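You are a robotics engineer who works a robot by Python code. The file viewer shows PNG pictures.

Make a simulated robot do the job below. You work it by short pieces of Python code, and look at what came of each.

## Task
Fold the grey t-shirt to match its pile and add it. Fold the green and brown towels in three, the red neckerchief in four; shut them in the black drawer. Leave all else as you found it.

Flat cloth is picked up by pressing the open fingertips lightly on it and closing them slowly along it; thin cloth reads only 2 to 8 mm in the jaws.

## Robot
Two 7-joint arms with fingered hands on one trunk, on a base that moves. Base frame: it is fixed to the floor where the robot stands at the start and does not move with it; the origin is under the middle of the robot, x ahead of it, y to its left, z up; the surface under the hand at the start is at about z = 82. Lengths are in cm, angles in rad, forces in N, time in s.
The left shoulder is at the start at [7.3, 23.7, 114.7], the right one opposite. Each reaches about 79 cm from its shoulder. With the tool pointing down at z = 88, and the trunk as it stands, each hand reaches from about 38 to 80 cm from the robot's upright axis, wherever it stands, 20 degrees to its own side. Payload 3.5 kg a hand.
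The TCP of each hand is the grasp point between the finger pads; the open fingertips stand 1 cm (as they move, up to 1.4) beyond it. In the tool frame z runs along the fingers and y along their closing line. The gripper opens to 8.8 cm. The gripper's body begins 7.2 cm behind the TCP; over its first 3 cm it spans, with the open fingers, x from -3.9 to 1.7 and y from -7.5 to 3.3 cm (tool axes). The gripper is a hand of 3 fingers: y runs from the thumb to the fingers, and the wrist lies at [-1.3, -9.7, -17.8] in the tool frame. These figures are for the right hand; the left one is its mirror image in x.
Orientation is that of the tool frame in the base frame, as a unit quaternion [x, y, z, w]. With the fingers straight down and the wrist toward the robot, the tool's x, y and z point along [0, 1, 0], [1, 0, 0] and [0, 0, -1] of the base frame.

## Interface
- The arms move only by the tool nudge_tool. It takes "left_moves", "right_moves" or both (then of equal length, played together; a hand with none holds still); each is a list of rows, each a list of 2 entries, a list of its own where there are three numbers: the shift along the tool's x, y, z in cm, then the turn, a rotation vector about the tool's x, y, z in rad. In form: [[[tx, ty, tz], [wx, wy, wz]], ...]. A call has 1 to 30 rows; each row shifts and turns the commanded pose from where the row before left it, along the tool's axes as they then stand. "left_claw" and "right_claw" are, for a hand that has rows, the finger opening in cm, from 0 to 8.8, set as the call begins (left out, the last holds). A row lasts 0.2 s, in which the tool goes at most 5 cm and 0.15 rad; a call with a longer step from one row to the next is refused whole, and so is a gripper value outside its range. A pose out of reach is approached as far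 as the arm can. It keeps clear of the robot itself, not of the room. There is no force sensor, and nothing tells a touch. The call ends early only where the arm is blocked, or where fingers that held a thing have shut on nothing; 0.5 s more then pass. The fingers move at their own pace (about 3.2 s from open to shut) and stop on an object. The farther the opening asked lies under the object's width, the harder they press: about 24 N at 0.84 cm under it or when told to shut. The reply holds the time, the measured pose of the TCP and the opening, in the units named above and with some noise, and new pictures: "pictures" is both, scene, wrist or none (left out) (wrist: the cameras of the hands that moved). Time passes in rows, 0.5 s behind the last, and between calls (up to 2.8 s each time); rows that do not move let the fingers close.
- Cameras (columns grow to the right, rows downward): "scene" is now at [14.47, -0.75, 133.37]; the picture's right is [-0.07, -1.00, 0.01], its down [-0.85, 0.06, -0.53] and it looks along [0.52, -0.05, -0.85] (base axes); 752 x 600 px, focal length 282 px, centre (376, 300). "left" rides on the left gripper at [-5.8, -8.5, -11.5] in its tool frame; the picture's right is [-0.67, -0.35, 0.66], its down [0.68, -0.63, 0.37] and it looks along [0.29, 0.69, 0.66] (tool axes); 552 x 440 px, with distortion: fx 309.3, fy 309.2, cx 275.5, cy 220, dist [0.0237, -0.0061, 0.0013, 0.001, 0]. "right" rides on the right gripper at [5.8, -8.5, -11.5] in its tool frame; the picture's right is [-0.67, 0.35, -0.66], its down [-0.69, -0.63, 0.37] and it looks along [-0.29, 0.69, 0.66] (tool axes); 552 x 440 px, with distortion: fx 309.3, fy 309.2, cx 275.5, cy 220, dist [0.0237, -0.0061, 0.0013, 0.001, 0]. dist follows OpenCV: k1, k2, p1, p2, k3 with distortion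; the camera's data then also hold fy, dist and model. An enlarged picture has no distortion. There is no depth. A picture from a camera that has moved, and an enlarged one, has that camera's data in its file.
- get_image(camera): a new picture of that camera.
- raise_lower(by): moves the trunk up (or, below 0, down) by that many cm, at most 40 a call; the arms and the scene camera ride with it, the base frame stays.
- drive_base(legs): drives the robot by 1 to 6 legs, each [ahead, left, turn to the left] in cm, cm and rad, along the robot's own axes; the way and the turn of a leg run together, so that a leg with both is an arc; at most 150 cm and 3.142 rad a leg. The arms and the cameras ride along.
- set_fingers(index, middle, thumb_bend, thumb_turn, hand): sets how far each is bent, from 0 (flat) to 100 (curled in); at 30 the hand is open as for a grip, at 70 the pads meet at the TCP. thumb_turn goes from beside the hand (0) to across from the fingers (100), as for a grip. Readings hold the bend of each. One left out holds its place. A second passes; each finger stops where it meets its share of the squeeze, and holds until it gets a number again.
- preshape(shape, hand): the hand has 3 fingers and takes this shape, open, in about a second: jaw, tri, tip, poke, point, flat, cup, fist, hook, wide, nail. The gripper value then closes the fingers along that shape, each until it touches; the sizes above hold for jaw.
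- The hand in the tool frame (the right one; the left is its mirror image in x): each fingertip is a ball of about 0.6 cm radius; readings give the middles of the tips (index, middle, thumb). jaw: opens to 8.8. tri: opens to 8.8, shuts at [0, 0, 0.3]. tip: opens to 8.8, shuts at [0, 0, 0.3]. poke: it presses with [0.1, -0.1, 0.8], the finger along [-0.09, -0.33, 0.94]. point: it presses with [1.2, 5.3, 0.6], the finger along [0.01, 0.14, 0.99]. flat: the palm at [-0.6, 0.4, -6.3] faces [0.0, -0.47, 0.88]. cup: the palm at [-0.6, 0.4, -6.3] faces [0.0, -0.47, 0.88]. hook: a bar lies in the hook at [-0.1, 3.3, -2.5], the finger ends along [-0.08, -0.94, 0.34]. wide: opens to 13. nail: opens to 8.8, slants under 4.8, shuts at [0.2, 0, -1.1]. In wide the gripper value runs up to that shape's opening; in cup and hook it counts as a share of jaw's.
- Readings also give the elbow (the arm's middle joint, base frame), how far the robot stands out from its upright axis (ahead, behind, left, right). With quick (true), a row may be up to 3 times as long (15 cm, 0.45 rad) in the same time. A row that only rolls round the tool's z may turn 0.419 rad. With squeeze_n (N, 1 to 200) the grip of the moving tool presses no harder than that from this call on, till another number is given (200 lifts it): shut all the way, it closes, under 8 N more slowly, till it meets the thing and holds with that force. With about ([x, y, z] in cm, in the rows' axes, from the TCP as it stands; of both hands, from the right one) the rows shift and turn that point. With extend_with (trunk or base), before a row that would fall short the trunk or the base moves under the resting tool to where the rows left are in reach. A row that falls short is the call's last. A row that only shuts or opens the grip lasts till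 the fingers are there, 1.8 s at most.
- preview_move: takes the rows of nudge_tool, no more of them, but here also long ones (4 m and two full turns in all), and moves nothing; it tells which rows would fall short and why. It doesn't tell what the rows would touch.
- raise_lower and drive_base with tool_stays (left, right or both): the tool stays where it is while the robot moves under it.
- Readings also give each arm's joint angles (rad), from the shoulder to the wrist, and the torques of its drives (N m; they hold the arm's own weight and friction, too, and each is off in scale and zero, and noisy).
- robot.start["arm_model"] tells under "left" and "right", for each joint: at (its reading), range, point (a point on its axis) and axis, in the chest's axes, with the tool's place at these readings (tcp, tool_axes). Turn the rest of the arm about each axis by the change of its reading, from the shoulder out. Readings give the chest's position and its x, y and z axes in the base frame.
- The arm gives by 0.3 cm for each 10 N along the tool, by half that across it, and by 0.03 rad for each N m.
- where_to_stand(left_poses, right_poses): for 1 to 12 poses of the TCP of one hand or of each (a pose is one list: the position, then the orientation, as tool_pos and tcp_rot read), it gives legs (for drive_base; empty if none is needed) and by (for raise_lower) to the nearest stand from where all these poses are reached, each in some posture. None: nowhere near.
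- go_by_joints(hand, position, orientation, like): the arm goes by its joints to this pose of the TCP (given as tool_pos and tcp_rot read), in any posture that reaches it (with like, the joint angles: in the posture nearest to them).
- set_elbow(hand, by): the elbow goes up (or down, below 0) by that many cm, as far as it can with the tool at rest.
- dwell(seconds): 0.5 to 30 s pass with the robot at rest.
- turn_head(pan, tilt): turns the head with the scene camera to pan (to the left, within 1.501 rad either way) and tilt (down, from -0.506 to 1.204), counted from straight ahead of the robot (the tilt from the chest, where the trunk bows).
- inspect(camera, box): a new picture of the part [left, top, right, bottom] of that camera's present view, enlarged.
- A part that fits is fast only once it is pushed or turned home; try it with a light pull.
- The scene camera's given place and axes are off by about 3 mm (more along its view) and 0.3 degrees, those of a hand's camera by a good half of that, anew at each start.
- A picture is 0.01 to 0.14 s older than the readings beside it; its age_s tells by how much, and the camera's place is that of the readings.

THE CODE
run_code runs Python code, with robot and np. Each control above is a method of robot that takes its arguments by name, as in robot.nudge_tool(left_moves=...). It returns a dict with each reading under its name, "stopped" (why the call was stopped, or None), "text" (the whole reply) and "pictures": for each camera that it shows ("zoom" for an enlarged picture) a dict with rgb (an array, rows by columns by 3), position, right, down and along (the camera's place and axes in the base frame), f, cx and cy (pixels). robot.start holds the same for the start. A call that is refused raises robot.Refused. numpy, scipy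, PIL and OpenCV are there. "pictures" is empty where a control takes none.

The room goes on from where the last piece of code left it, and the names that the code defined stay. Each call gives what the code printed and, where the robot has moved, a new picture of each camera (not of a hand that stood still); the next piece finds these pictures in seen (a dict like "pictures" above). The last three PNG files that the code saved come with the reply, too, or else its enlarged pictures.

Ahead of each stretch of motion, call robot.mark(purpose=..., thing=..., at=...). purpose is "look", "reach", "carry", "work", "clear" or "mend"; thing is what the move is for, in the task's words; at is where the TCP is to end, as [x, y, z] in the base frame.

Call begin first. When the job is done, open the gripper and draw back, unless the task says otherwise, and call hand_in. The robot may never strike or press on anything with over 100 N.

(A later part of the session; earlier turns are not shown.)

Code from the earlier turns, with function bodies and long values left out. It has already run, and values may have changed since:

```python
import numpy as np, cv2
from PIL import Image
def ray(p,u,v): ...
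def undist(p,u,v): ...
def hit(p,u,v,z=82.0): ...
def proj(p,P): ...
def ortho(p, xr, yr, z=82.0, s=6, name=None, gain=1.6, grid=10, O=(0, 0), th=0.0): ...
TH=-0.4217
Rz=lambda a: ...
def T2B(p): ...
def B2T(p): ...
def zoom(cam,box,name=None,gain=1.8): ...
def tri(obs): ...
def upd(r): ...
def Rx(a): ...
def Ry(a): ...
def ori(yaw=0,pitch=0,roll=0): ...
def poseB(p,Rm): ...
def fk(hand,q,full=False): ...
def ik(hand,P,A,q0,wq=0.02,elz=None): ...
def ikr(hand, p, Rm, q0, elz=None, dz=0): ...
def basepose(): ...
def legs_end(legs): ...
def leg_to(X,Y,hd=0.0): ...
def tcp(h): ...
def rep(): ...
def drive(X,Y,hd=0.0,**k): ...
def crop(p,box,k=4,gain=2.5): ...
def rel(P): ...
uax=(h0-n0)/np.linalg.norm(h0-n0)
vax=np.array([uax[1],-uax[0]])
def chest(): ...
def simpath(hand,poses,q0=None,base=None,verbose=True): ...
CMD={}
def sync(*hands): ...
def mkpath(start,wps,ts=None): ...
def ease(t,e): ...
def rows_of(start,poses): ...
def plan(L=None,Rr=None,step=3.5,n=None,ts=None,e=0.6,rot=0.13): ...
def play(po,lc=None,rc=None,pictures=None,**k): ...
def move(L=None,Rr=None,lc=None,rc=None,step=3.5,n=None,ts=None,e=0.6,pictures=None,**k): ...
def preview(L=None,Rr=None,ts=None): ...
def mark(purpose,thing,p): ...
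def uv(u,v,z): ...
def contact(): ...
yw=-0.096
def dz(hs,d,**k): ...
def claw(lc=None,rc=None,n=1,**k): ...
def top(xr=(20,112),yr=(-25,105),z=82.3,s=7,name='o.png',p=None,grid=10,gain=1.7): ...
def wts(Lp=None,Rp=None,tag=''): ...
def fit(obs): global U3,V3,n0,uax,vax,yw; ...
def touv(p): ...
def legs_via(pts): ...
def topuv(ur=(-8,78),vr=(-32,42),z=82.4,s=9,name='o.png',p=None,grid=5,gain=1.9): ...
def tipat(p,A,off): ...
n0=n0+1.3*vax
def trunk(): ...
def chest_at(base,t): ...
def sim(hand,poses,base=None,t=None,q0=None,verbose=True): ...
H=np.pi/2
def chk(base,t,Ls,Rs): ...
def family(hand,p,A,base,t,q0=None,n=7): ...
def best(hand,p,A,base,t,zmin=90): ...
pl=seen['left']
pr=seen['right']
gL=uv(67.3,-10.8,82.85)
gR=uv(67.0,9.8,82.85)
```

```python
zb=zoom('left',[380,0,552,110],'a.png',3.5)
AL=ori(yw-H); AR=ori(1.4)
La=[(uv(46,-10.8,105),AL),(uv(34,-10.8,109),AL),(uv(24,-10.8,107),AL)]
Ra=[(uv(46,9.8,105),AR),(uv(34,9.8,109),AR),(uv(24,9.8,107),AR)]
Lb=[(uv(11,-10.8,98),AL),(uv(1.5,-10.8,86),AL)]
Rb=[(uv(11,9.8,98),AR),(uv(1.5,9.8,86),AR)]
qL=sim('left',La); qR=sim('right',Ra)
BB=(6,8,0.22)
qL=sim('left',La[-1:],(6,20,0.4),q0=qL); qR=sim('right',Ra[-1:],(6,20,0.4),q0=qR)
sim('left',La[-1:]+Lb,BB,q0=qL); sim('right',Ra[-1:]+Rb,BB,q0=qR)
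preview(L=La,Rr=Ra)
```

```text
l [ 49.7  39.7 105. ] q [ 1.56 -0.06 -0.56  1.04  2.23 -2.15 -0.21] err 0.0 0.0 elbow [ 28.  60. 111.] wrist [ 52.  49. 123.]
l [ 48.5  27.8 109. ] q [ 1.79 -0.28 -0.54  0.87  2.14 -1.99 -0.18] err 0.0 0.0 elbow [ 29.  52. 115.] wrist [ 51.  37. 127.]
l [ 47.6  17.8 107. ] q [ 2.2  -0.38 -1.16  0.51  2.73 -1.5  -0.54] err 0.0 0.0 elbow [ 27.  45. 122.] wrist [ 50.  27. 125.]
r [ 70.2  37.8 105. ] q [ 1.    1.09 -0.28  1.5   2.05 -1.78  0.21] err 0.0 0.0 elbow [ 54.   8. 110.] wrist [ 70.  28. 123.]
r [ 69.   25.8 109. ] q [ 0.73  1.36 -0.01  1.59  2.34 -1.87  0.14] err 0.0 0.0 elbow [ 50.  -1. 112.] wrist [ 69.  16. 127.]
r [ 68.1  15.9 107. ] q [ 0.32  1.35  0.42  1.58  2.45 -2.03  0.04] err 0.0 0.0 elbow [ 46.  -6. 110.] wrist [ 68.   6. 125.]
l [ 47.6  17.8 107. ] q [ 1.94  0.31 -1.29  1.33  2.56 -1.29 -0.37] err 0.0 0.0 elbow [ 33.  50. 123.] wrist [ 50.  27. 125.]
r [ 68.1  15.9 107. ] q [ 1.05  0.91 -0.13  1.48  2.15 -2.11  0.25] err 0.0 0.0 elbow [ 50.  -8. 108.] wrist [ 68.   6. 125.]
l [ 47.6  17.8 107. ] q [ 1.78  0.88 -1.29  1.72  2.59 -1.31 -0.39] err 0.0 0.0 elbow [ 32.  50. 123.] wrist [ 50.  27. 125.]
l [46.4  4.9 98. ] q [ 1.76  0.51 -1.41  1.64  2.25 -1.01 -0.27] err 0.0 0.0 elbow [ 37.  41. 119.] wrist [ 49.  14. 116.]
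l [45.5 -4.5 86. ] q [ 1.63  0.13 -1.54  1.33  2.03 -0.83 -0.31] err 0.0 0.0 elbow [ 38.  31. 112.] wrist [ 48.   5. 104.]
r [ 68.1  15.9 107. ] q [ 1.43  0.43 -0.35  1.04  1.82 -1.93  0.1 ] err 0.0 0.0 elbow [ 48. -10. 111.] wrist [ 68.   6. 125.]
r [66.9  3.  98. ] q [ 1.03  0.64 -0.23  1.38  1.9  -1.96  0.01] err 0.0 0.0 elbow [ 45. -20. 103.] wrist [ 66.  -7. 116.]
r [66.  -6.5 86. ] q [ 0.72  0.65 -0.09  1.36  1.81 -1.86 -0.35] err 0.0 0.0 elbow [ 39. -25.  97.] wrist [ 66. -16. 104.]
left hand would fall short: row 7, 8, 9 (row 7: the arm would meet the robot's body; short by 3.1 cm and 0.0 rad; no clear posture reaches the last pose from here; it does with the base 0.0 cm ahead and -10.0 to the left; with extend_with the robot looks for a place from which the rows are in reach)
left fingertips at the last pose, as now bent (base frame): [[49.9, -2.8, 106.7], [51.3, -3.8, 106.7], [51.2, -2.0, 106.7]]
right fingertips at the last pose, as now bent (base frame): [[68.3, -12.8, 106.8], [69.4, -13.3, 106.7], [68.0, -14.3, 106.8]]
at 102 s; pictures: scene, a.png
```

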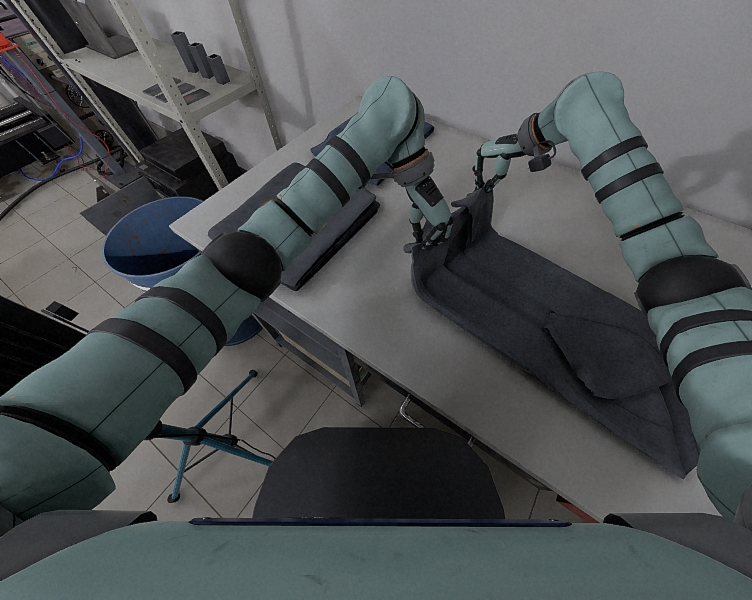

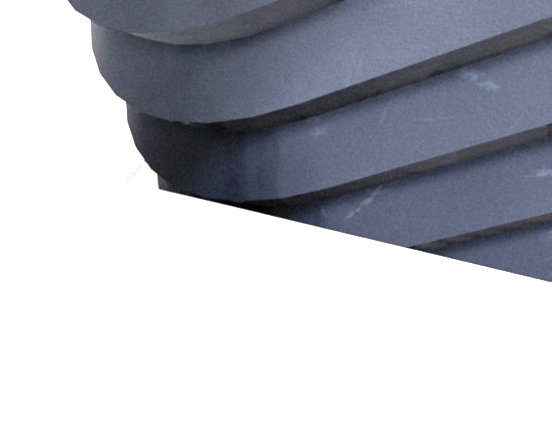

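```python
mark('work','grey t-shirt',Rb[-1][0])
move(L=[(uv(52.5,-10.8,101.5),AL),(uv(46,-10.8,106.5),AL)],Rr=[(uv(52.5,9.8,101.5),AR),(uv(46,9.8,106.5),AR)],step=3)
pa=robot.get_image(camera='scene')['pictures']['scene']; Image.fromarray(pa['rgb']).save('a.png')
bx,by,bh=basepose()
r=drive(bx-20*uax[0],by-20*uax[1],bh); sync(); rep(); Image.fromarray(r['pictures']['scene']['rgb']).save('b.png')
if not r['stopped']:
    r=drive(5,7,0.22,tool_stays='both'); sync(); rep(); print(touv(CMD['left'][0]),touv(CMD['right'][0]))
    preview(L=Lb,Rr=Rb)
```

```text
t 106.8 base [ 4.266 11.307  0.606] stopped None trunk [-22.6, 22.9]
left [ 47.62  19.61 106.49] y [-0.09 -1.   -0.  ] z [ 0.  0. -1.] gap 0.0 elbow [ 26.  41. 112.] q [1.613, -0.007, -0.614, 1.082, 2.304, -2.105, -0.192]
right [ 68.25  17.81 106.52] y [ 0.17  0.99 -0.  ] z [-0. -0. -1.] gap 0.0 elbow [ 52. -12. 110.] q [1.038, 1.093, -0.279, 1.513, 2.07, -1.833, 0.269]
t 111.1 base [4.781 7.154 0.216] stopped None trunk [-22.5, 22.9]
left [ 47.63  19.51 106.52] y [-0.1  -0.99 -0.  ] z [-0.  0. -1.] gap 0.0 elbow [ 33.  46. 109.] q [1.306, 0.6, -0.539, 1.682, 2.431, -2.072, 0.098]
right [ 68.31  17.69 106.54] y [ 0.18  0.98 -0.  ] z [-0. -0. -1.] gap 0.0 elbow [ 47.  -9. 114.] q [1.552, 0.415, -0.539, 0.874, 1.861, -1.751, -0.005]
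(np.float64(25.7), np.float64(-10.9)) (np.float64(25.8), np.float64(9.8))
every row is in reach
left fingertips at the last pose, as now bent (base frame): [[39.2, -22.6, 85.7], [40.5, -23.4, 85.7], [40.4, -21.8, 85.7]]
right fingertips at the last pose, as now bent (base frame): [[57.1, -32.6, 85.7], [58.2, -33.1, 85.6], [56.8, -34.1, 85.7]]
at 111 s; pictures: scene, right, left, a.png, b.png
```

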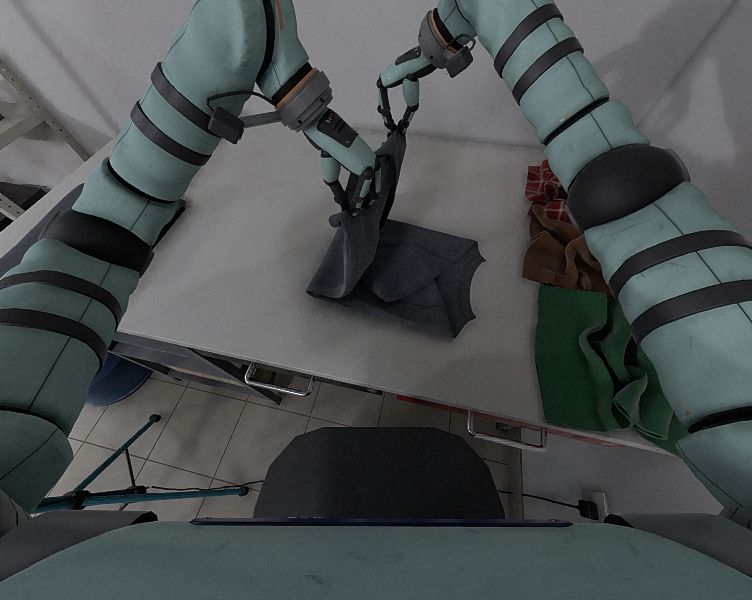

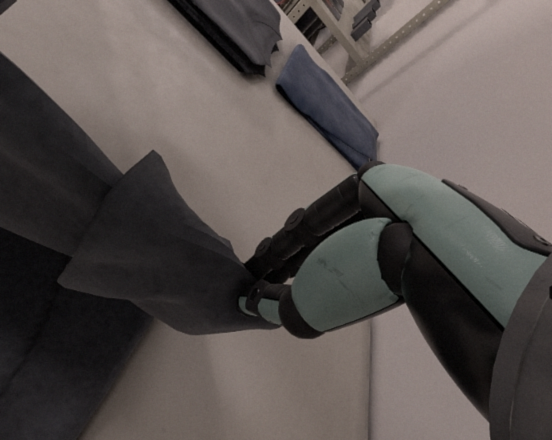

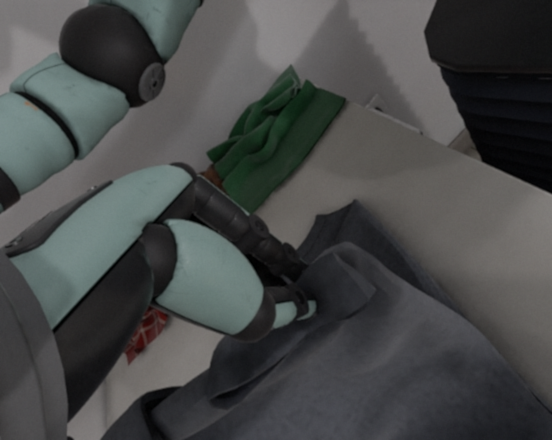

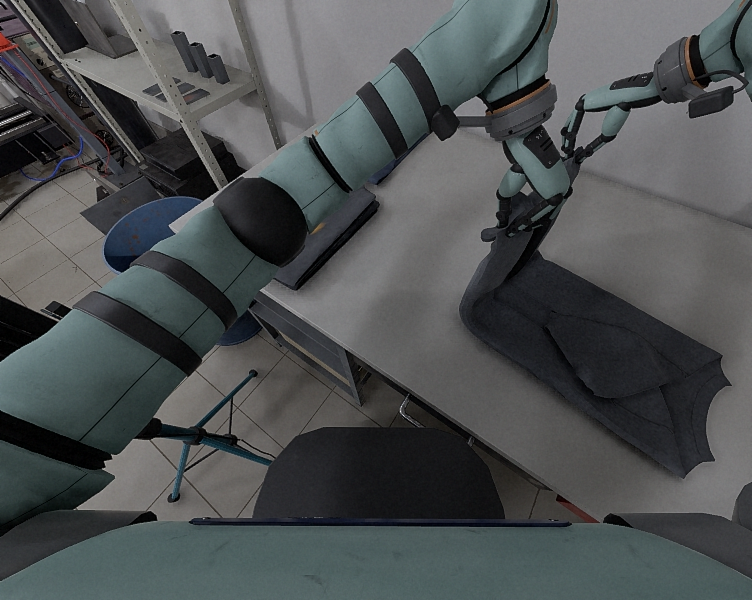

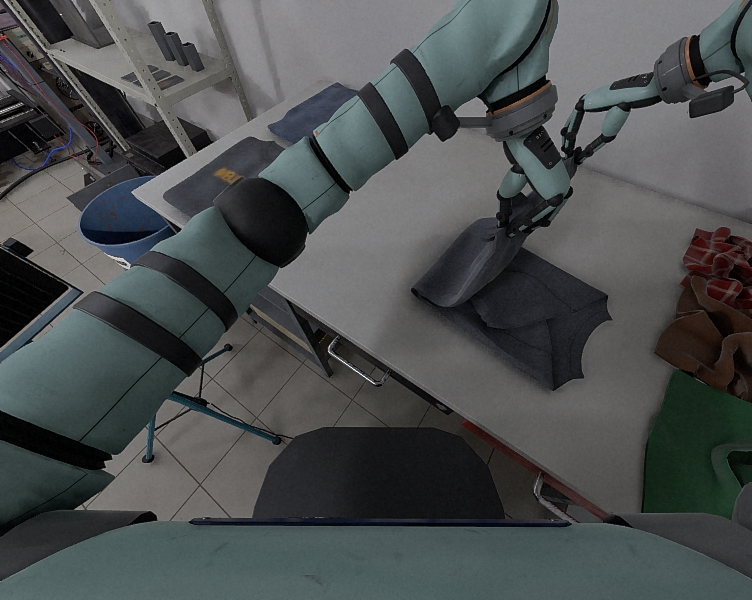

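```python
za=zoom('scene',[280,110,500,350],'a.png',2.5); pt=topuv(ur=(-12,50),vr=(-25,25),s=12,name='b.png')
```

```text
at 111 s; pictures: a.png, b.png
```

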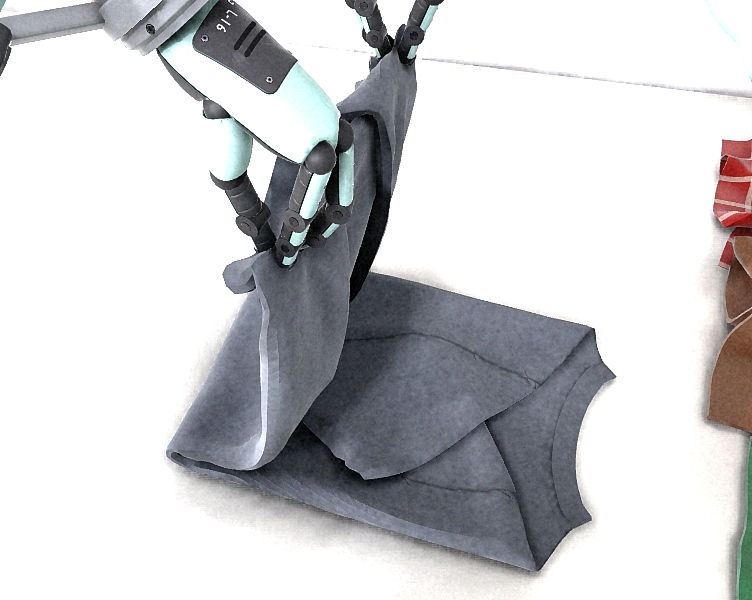

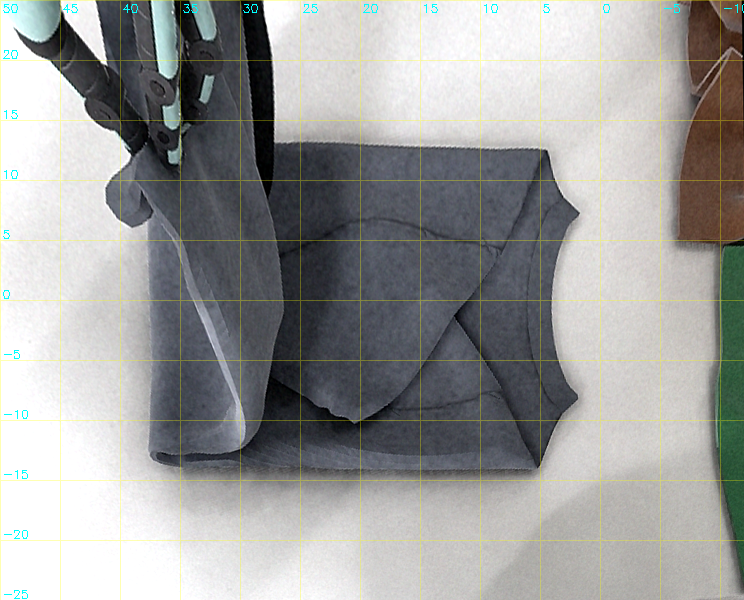

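```python
n0=n0+1.8*uax-0.4*vax
move(L=[(uv(13,-10.6,101.5),AL),(uv(5,-10.6,93),ori(yw-H,-0.15)),(uv(1.2,-10.6,85.6),ori(yw-H,-0.3))],Rr=[(uv(13,10.1,101.5),AR),(uv(5,10.1,93),ori(1.4,0.15)),(uv(1.2,10.1,85.6),ori(1.4,0.3))],step=3)
rep(); pt=topuv(ur=(-12,50),vr=(-25,25),s=12,name='b.png')
```

```text
t 115.4 base [4.781 7.154 0.218] stopped None trunk [-22.5, 22.9]
left [45.53 -3.1  85.58] y [-0.09 -0.95 -0.3 ] z [ 0.03  0.29 -0.96] gap 0.0 elbow [ 34.  27. 104.] q [1.36, -0.033, -1.1, 1.239, 1.714, -1.637, 0.03]
right [65.92 -5.13 85.59] y [0.16 0.94 0.29] z [ 0.05  0.29 -0.96] gap 0.0 elbow [ 37. -28.  96.] q [0.686, 0.693, -0.148, 1.293, 1.993, -1.538, -0.63]
at 116 s; pictures: scene, right, left, b.png
```

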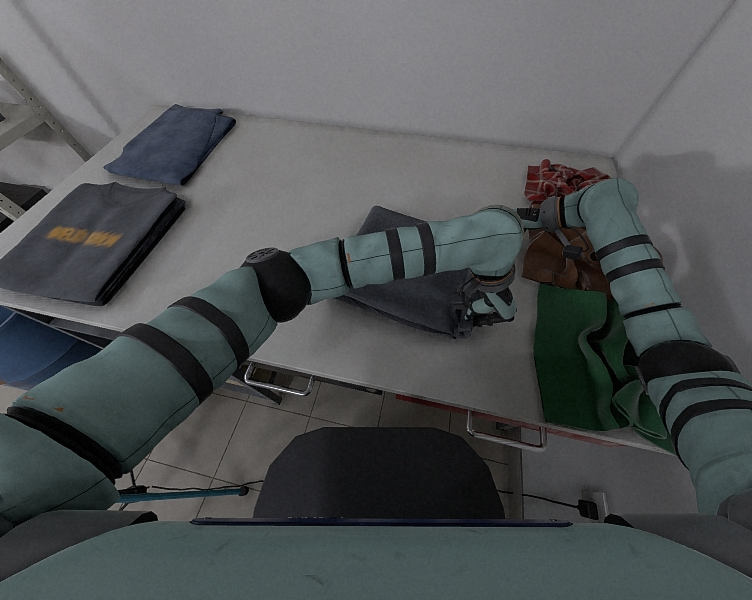

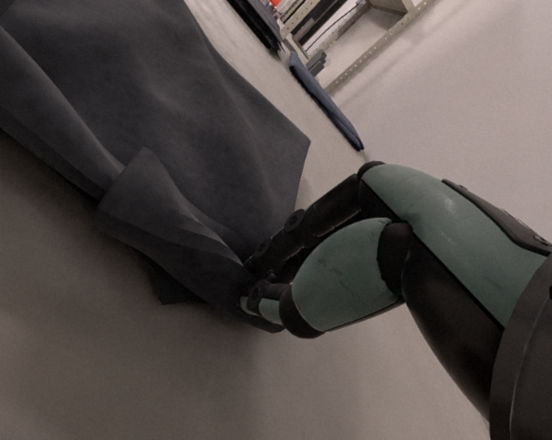

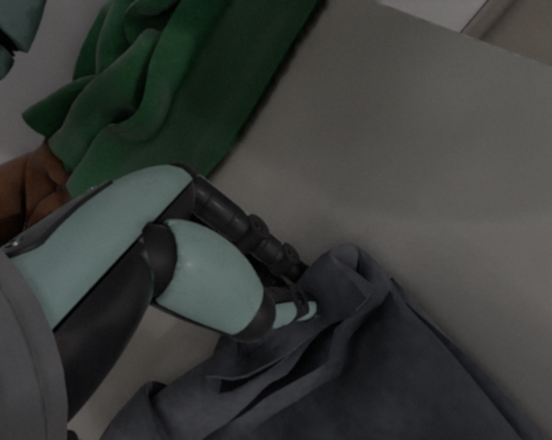

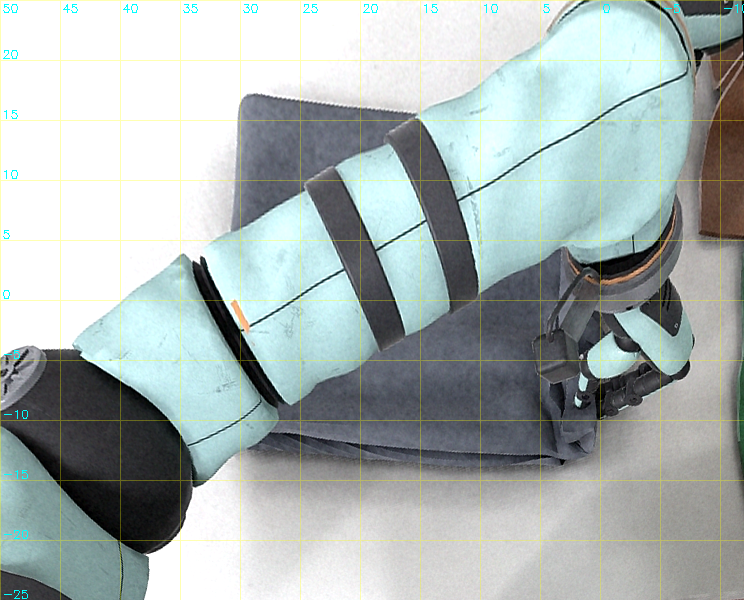

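```python
ps=seen['scene'];pr=seen['right']
P=B2T(tri([(ps,374,206),(pr,311,140)])); print(P,touv(P))
za=zoom('scene',[320,190,540,350],'a.png',2.5); zb=zoom('right',[0,0,360,330],'b.png',3); zc_=zoom('left',[120,200,552,440],'c.png',3)
```

```text
[71.76821285 21.88019353 85.92756031] (np.float64(28.5), np.float64(13.3))
at 116 s; pictures: a.png, b.png, c.png
```

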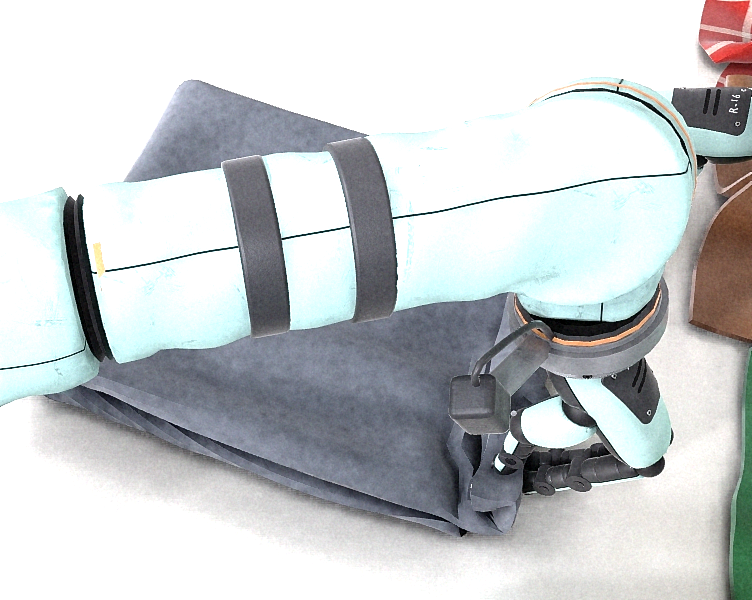

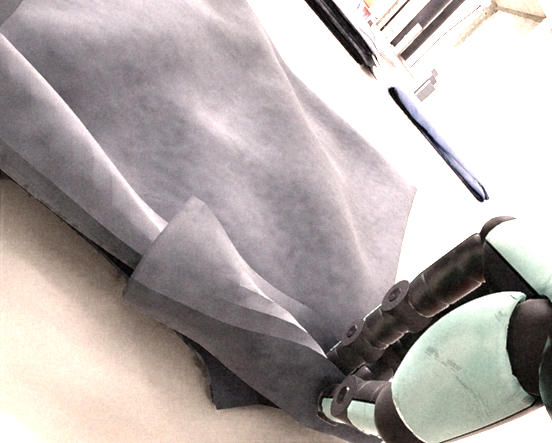

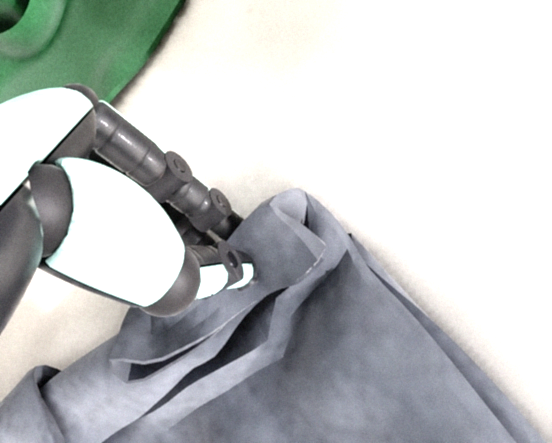

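```python
print('neckF',touv(B2T(hit(zb,216,408,82.3))),'shoulder N',touv(B2T(hit(za,461,535,82.4))),'fold near low',touv(B2T(hit(za,48,396,82.8))))
ortho(pr,(-15,20),(-10,40),th=TH+yw,O=T2B(np.r_[n0,0])[:2],z=82.4,s=14,grid=5,name='a.png',gain=2.5)
zoom('scene',[325,280,405,330],'b.png',3)
```

```text
neckF (np.float64(-0.7), np.float64(7.3)) shoulder N (np.float64(3.1), np.float64(-13.7)) fold near low (np.float64(28.9), np.float64(-12.6))
at 116 s; pictures: a.png, b.png
```

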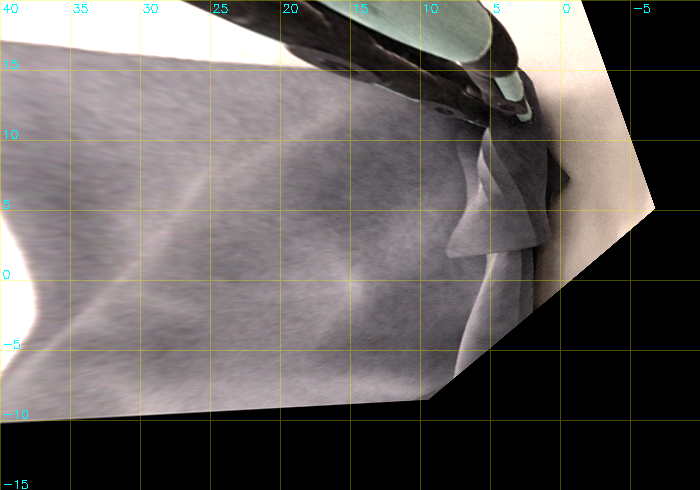

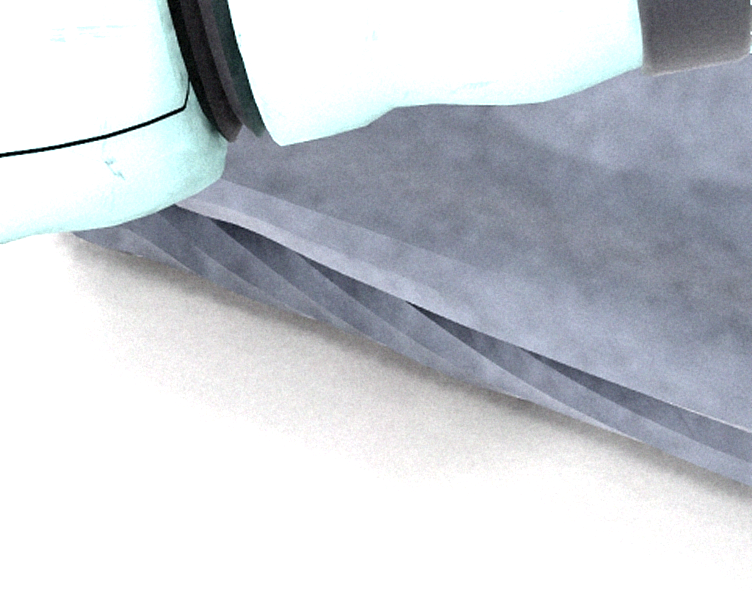

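```python
move(L=[(uv(3.3,-10.6,88.5),),(uv(5.7,-10.6,85.6),)],Rr=[(uv(3.3,10.1,88.5),),(uv(5.7,10.1,85.6),)],step=1.8)
pt=topuv(ur=(-12,50),vr=(-25,25),s=12,name='b.png')
pr=robot.get_image(camera='right')['pictures']['right']
```

```text
at 118 s; pictures: scene, right, left, b.png
```

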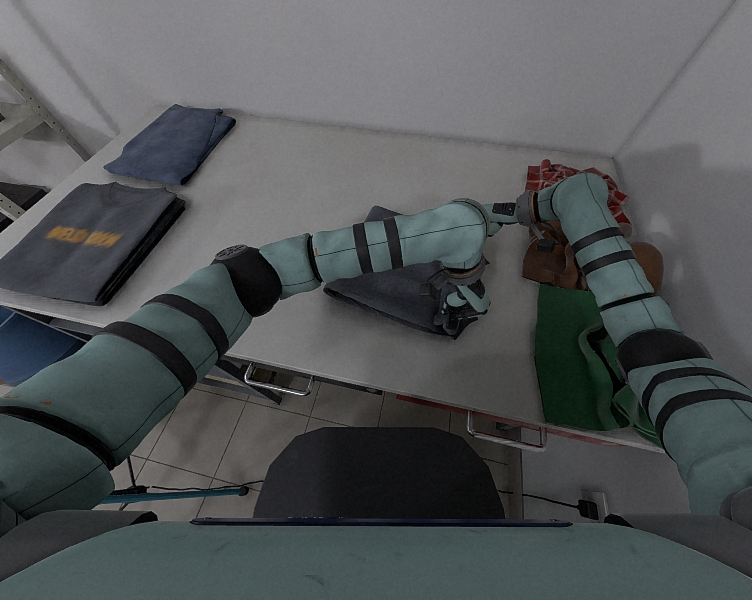

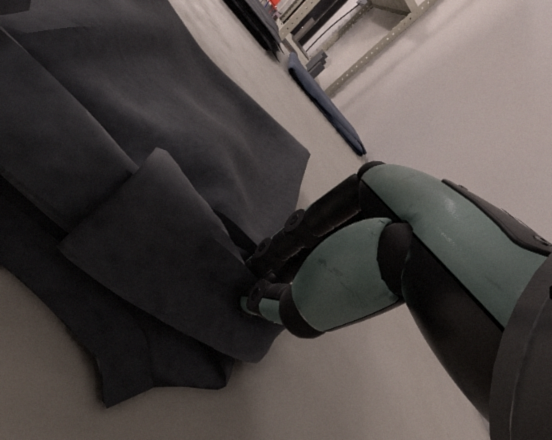

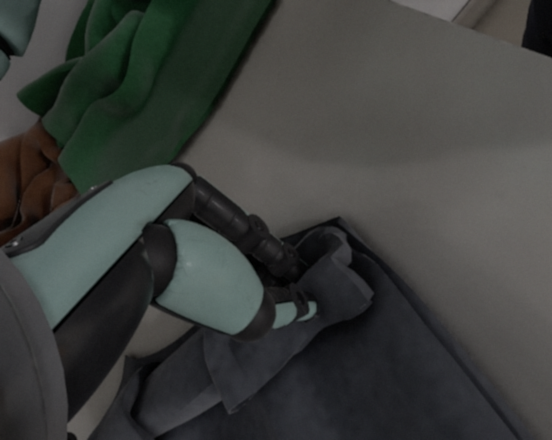

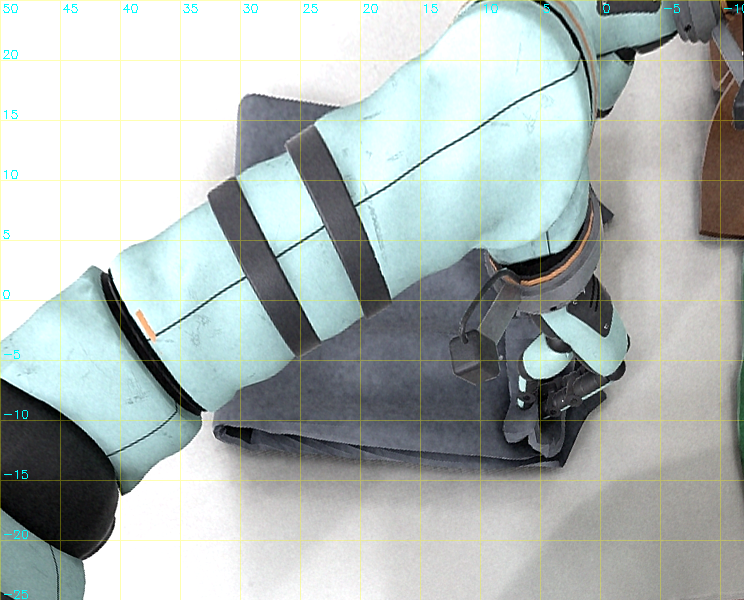

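```python
AR2=ori(1.35,0.3,-0.45)
Lw=[(uv(9,-10.6,97),AL),(uv(21,-10.6,109),AL),(uv(35,-10.6,113),AL)]
Rw=[(uv(9,10.1,97),ori(1.4,0.2,-0.1)),(uv(21,10.1,109),ori(1.38,0.25,-0.3)),(uv(35,10.1,113),AR2)]
preview(L=Lw,Rr=Rw)
mark('mend','grey t-shirt',Rw[-1][0])
move(L=Lw,Rr=Rw,step=3.5)
rep(); pt=topuv(ur=(-12,50),vr=(-25,25),s=12,name='b.png'); za=zoom('scene',[250,80,500,350],'a.png',2.5)
```

```text
every row is in reach
left fingertips at the last pose, as now bent (base frame): [[56.4, 8.2, 112.7], [57.7, 7.4, 112.7], [57.6, 9.1, 112.7]]
right fingertips at the last pose, as now bent (base frame): [[74.7, -1.9, 112.6], [75.9, -2.6, 113.0], [74.3, -3.2, 112.5]]
t 122.8 base [4.781 7.154 0.218] stopped None trunk [-22.5, 22.9]
left [ 48.6   30.55 113.  ] y [-0.1 -1.   0. ] z [-0. -0. -1.] gap 0.0 elbow [ 29.  52. 117.] q [1.461, 0.93, -0.641, 1.511, 2.784, -2.122, -0.108]
right [ 69.2   28.5  112.99] y [0.21 0.93 0.3 ] z [ 0.48  0.17 -0.86] gap 0.0 elbow [ 46.  -6. 113.] q [1.543, 0.276, -0.529, 1.108, 1.204, -1.286, 0.021]
at 123 s; pictures: scene, right, left, b.png, a.png
```

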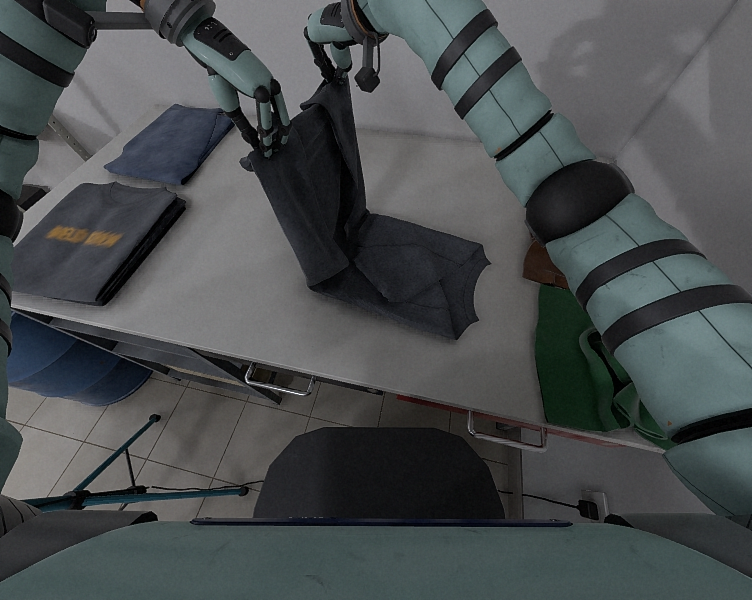

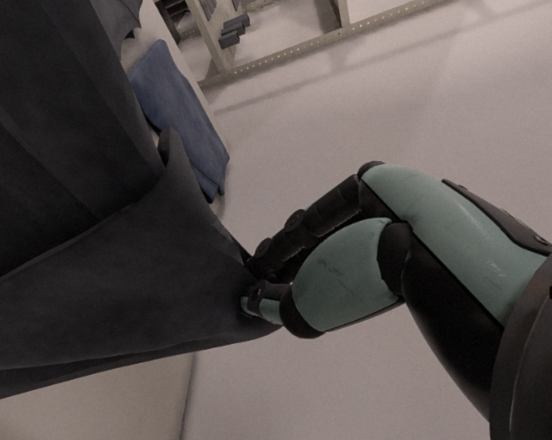

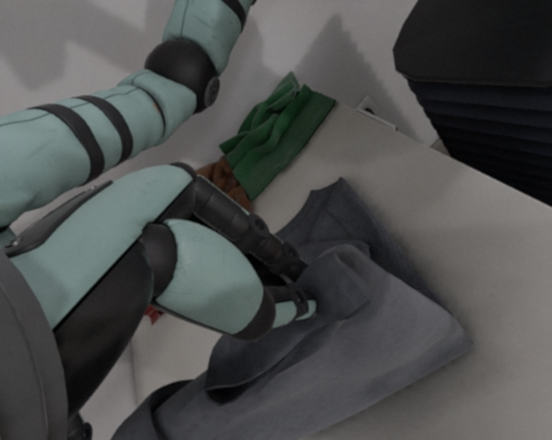

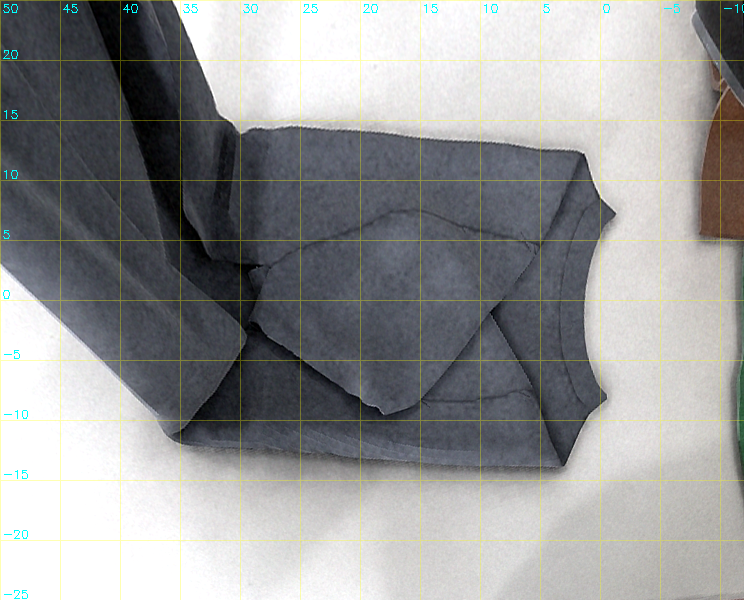

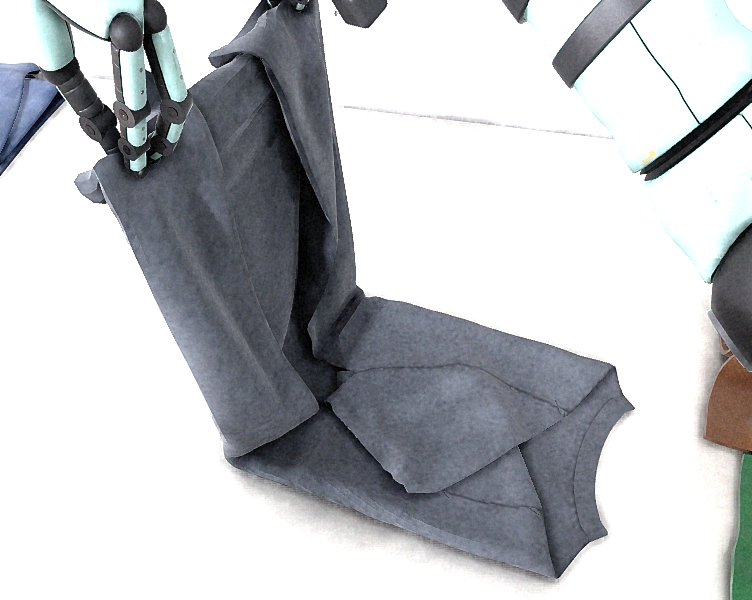

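```python
AR3=ori(1.25,0.35,-0.55)
Lw=[(uv(41,-10.6,111.5),AL),(uv(46,-10.6,108),AL)]
Rw=[(uv(41,10.1,111.5),ori(1.3,0.33,-0.5)),(uv(46,10.1,108),AR3)]
preview(L=Lw,Rr=Rw)
move(L=Lw,Rr=Rw,step=2.5)
rep(); pt=topuv(ur=(-12,50),vr=(-25,25),s=12,name='b.png'); za=zoom('scene',[200,80,500,350],'a.png',2.5)
```

```text
every row is in reach
left fingertips at the last pose, as now bent (base frame): [[61.9, 17.7, 107.7], [63.1, 16.9, 107.7], [63.0, 18.6, 107.7]]
right fingertips at the last pose, as now bent (base frame): [[80.3, 7.7, 107.6], [81.2, 6.8, 108.2], [79.8, 6.3, 107.5]]
t 125.5 base [4.781 7.154 0.218] stopped None trunk [-22.5, 22.9]
left [ 49.65  41.39 107.97] y [-0.1 -1.   0. ] z [-0. -0. -1.] gap 0.0 elbow [ 26.  55. 115.] q [1.321, 1.044, -0.621, 1.339, 2.852, -2.271, -0.34]
right [ 70.46  39.62 107.97] y [0.3  0.89 0.35] z [ 0.59  0.11 -0.8 ] gap 0.0 elbow [ 39.   6. 117.] q [1.801, -0.106, -0.648, 0.347, 0.86, -0.731, -0.061]
at 126 s; pictures: scene, right, left, b.png, a.png
```

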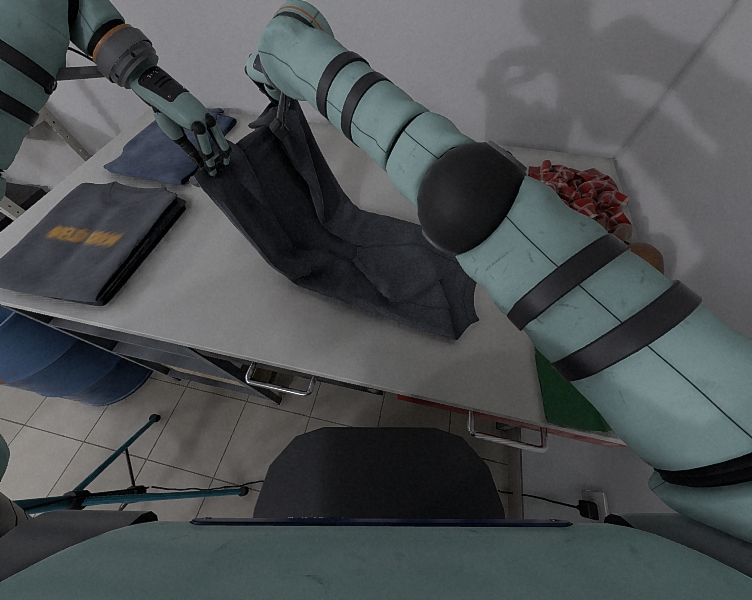

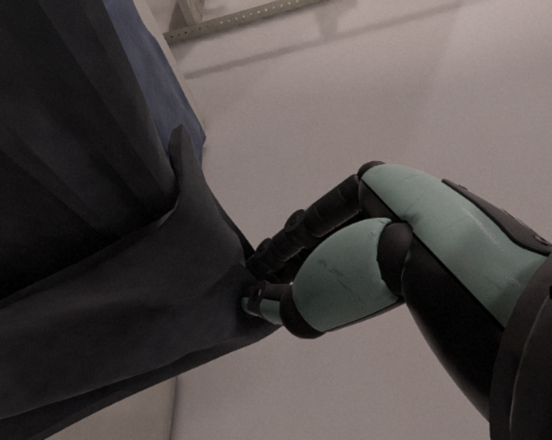

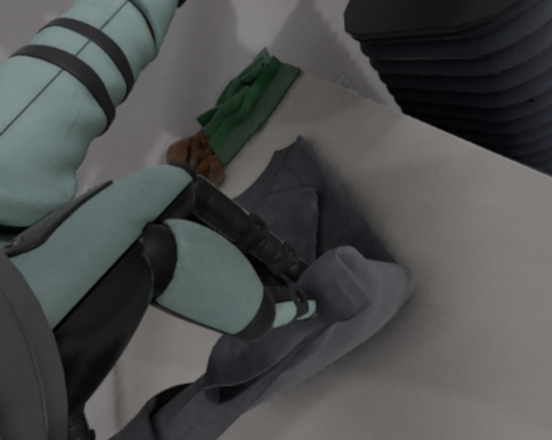

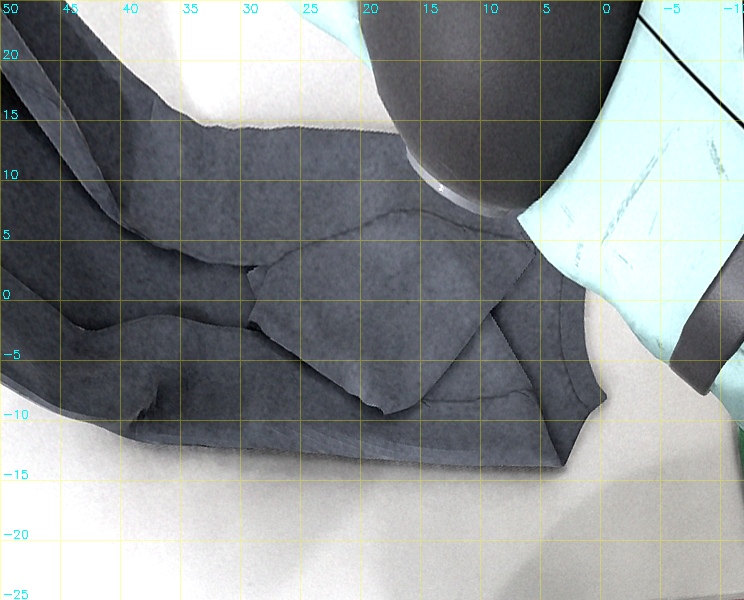

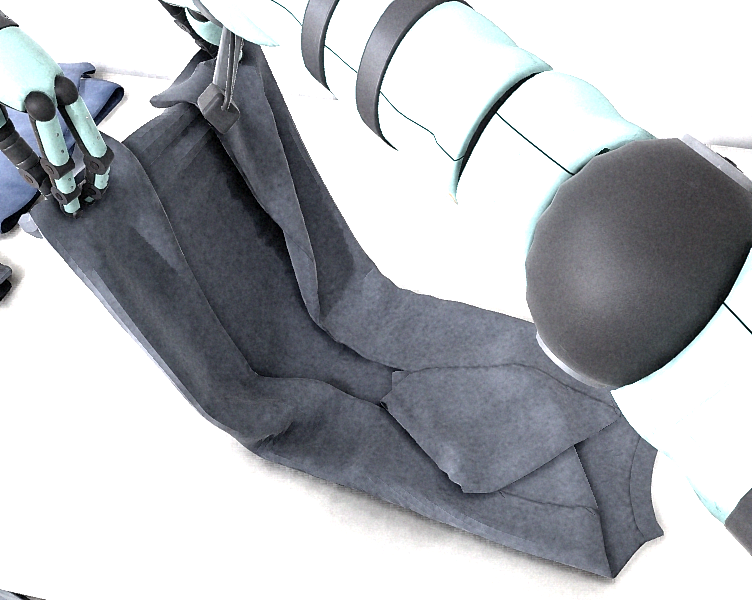

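```python
mark('work','grey t-shirt',uv(7,10,85.6))
Lw=[(uv(36,-9.6,108.5),AL),(uv(24,-10.0,106.5),AL),(uv(14,-10.5,97),ori(yw-H,-0.1))]
Rw=[(uv(36,11.3,108.5),ori(1.33,0.3,-0.4)),(uv(24,10.9,106.5),ori(1.4,0.25,-0.15)),(uv(14,10.4,97),ori(1.42,0.2))]
move(L=Lw,Rr=Rw,step=3)
rep(); pt=topuv(ur=(-12,50),vr=(-25,25),s=12,name='b.png'); za=zoom('scene',[280,150,500,350],'a.png',2.5)
```

```text
t 130.3 base [4.781 7.154 0.218] stopped None trunk [-22.5, 22.9]
left [46.74  9.54 97.02] y [-0.1  -0.99 -0.1 ] z [ 0.01  0.1  -1.  ] gap 0.0 elbow [ 34.  40. 107.] q [1.325, 0.422, -0.859, 1.67, 2.056, -1.751, 0.038]
right [67.51  7.59 96.95] y [0.15 0.97 0.2 ] z [ 0.03  0.19 -0.98] gap 0.0 elbow [ 44. -21. 104.] q [1.08, 0.644, -0.408, 1.292, 1.904, -1.545, -0.236]
at 130 s; pictures: scene, right, left, b.png, a.png
```

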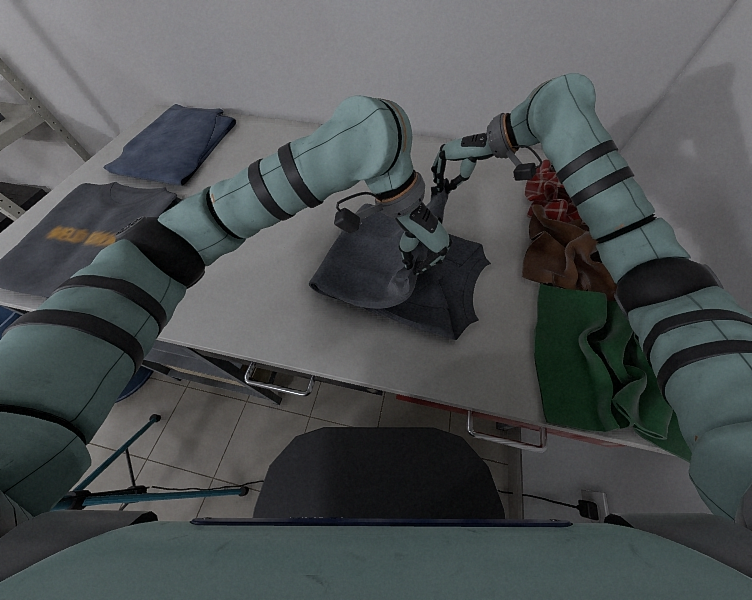

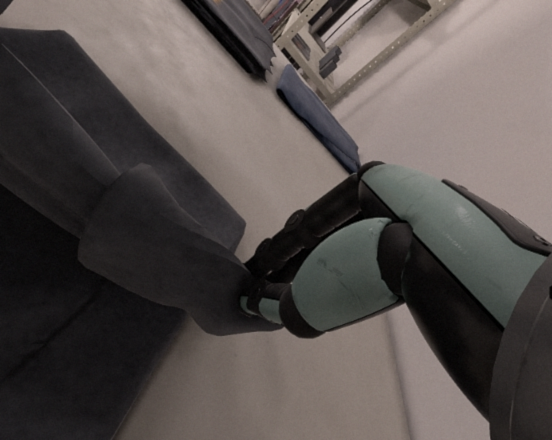

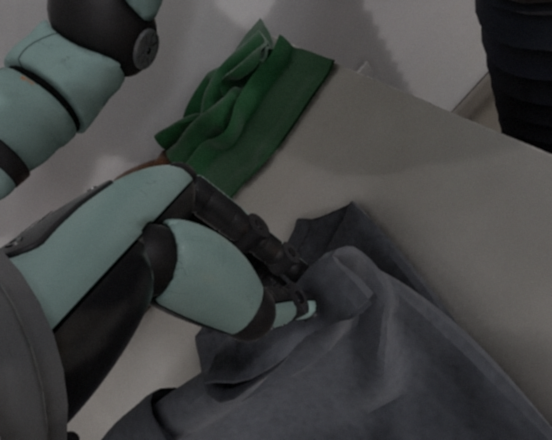

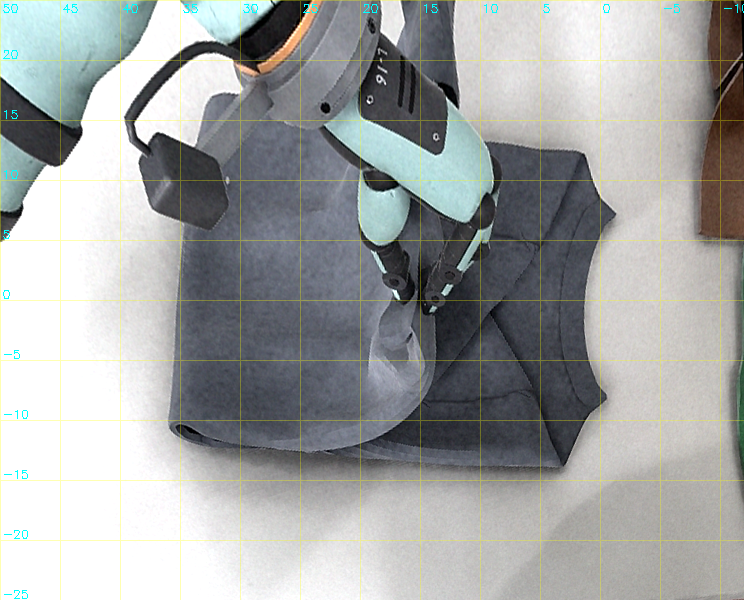

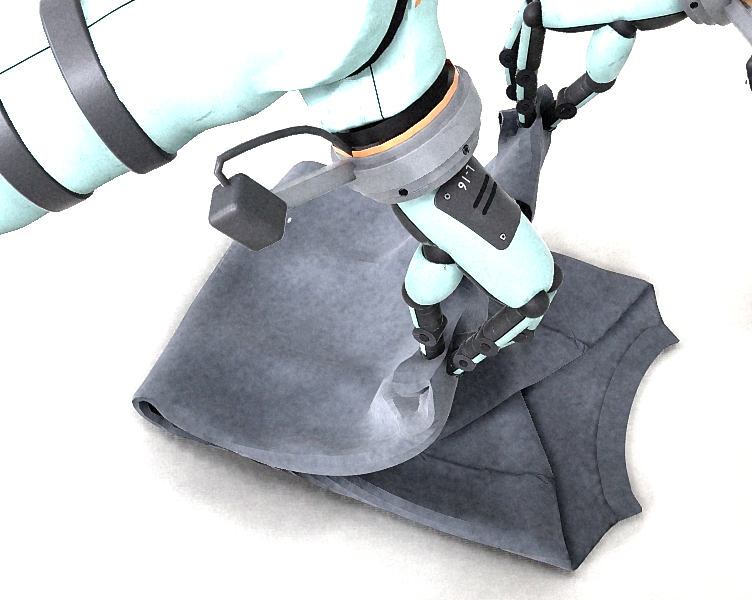

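```python
move(L=[(uv(9.3,-10.8,91),ori(yw-H,-0.3)),(uv(6.3,-10.9,85.8),ori(yw-H,-0.5))],Rr=[(uv(8.6,10.0,91),ori(1.45,0.35)),(uv(5.0,9.8,85.8),ori(1.47,0.5))],step=2.5)
mark('clear','grey t-shirt',uv(2,9.8,87))
move(L=[(uv(6.1,-10.9,85.9),),(uv(4.8,-10.9,86.2),)],Rr=[(uv(4.8,9.8,85.9),),(uv(3.5,9.8,86.2),)],lc=3.0,rc=3.0,n=6,ts=[0,0.6,1],e=0)
rep(); pt=topuv(ur=(-12,50),vr=(-25,25),s=12,name='b.png')
```

```text
t 134.8 base [4.781 7.154 0.218] stopped None trunk [-22.5, 22.9]
left [45.48  0.41 86.15] y [-0.08 -0.87 -0.48] z [ 0.05  0.48 -0.88] gap 2.98 elbow [ 35.  27. 106.] q [1.44, -0.007, -1.18, 1.26, 1.801, -1.796, 0.168]
right [65.93 -2.84 86.12] y [0.09 0.87 0.48] z [ 0.05  0.48 -0.88] gap 3.1 elbow [ 37. -26.  96.] q [0.688, 0.639, -0.122, 1.192, 2.171, -1.522, -0.827]
at 135 s; pictures: scene, right, left, b.png
```

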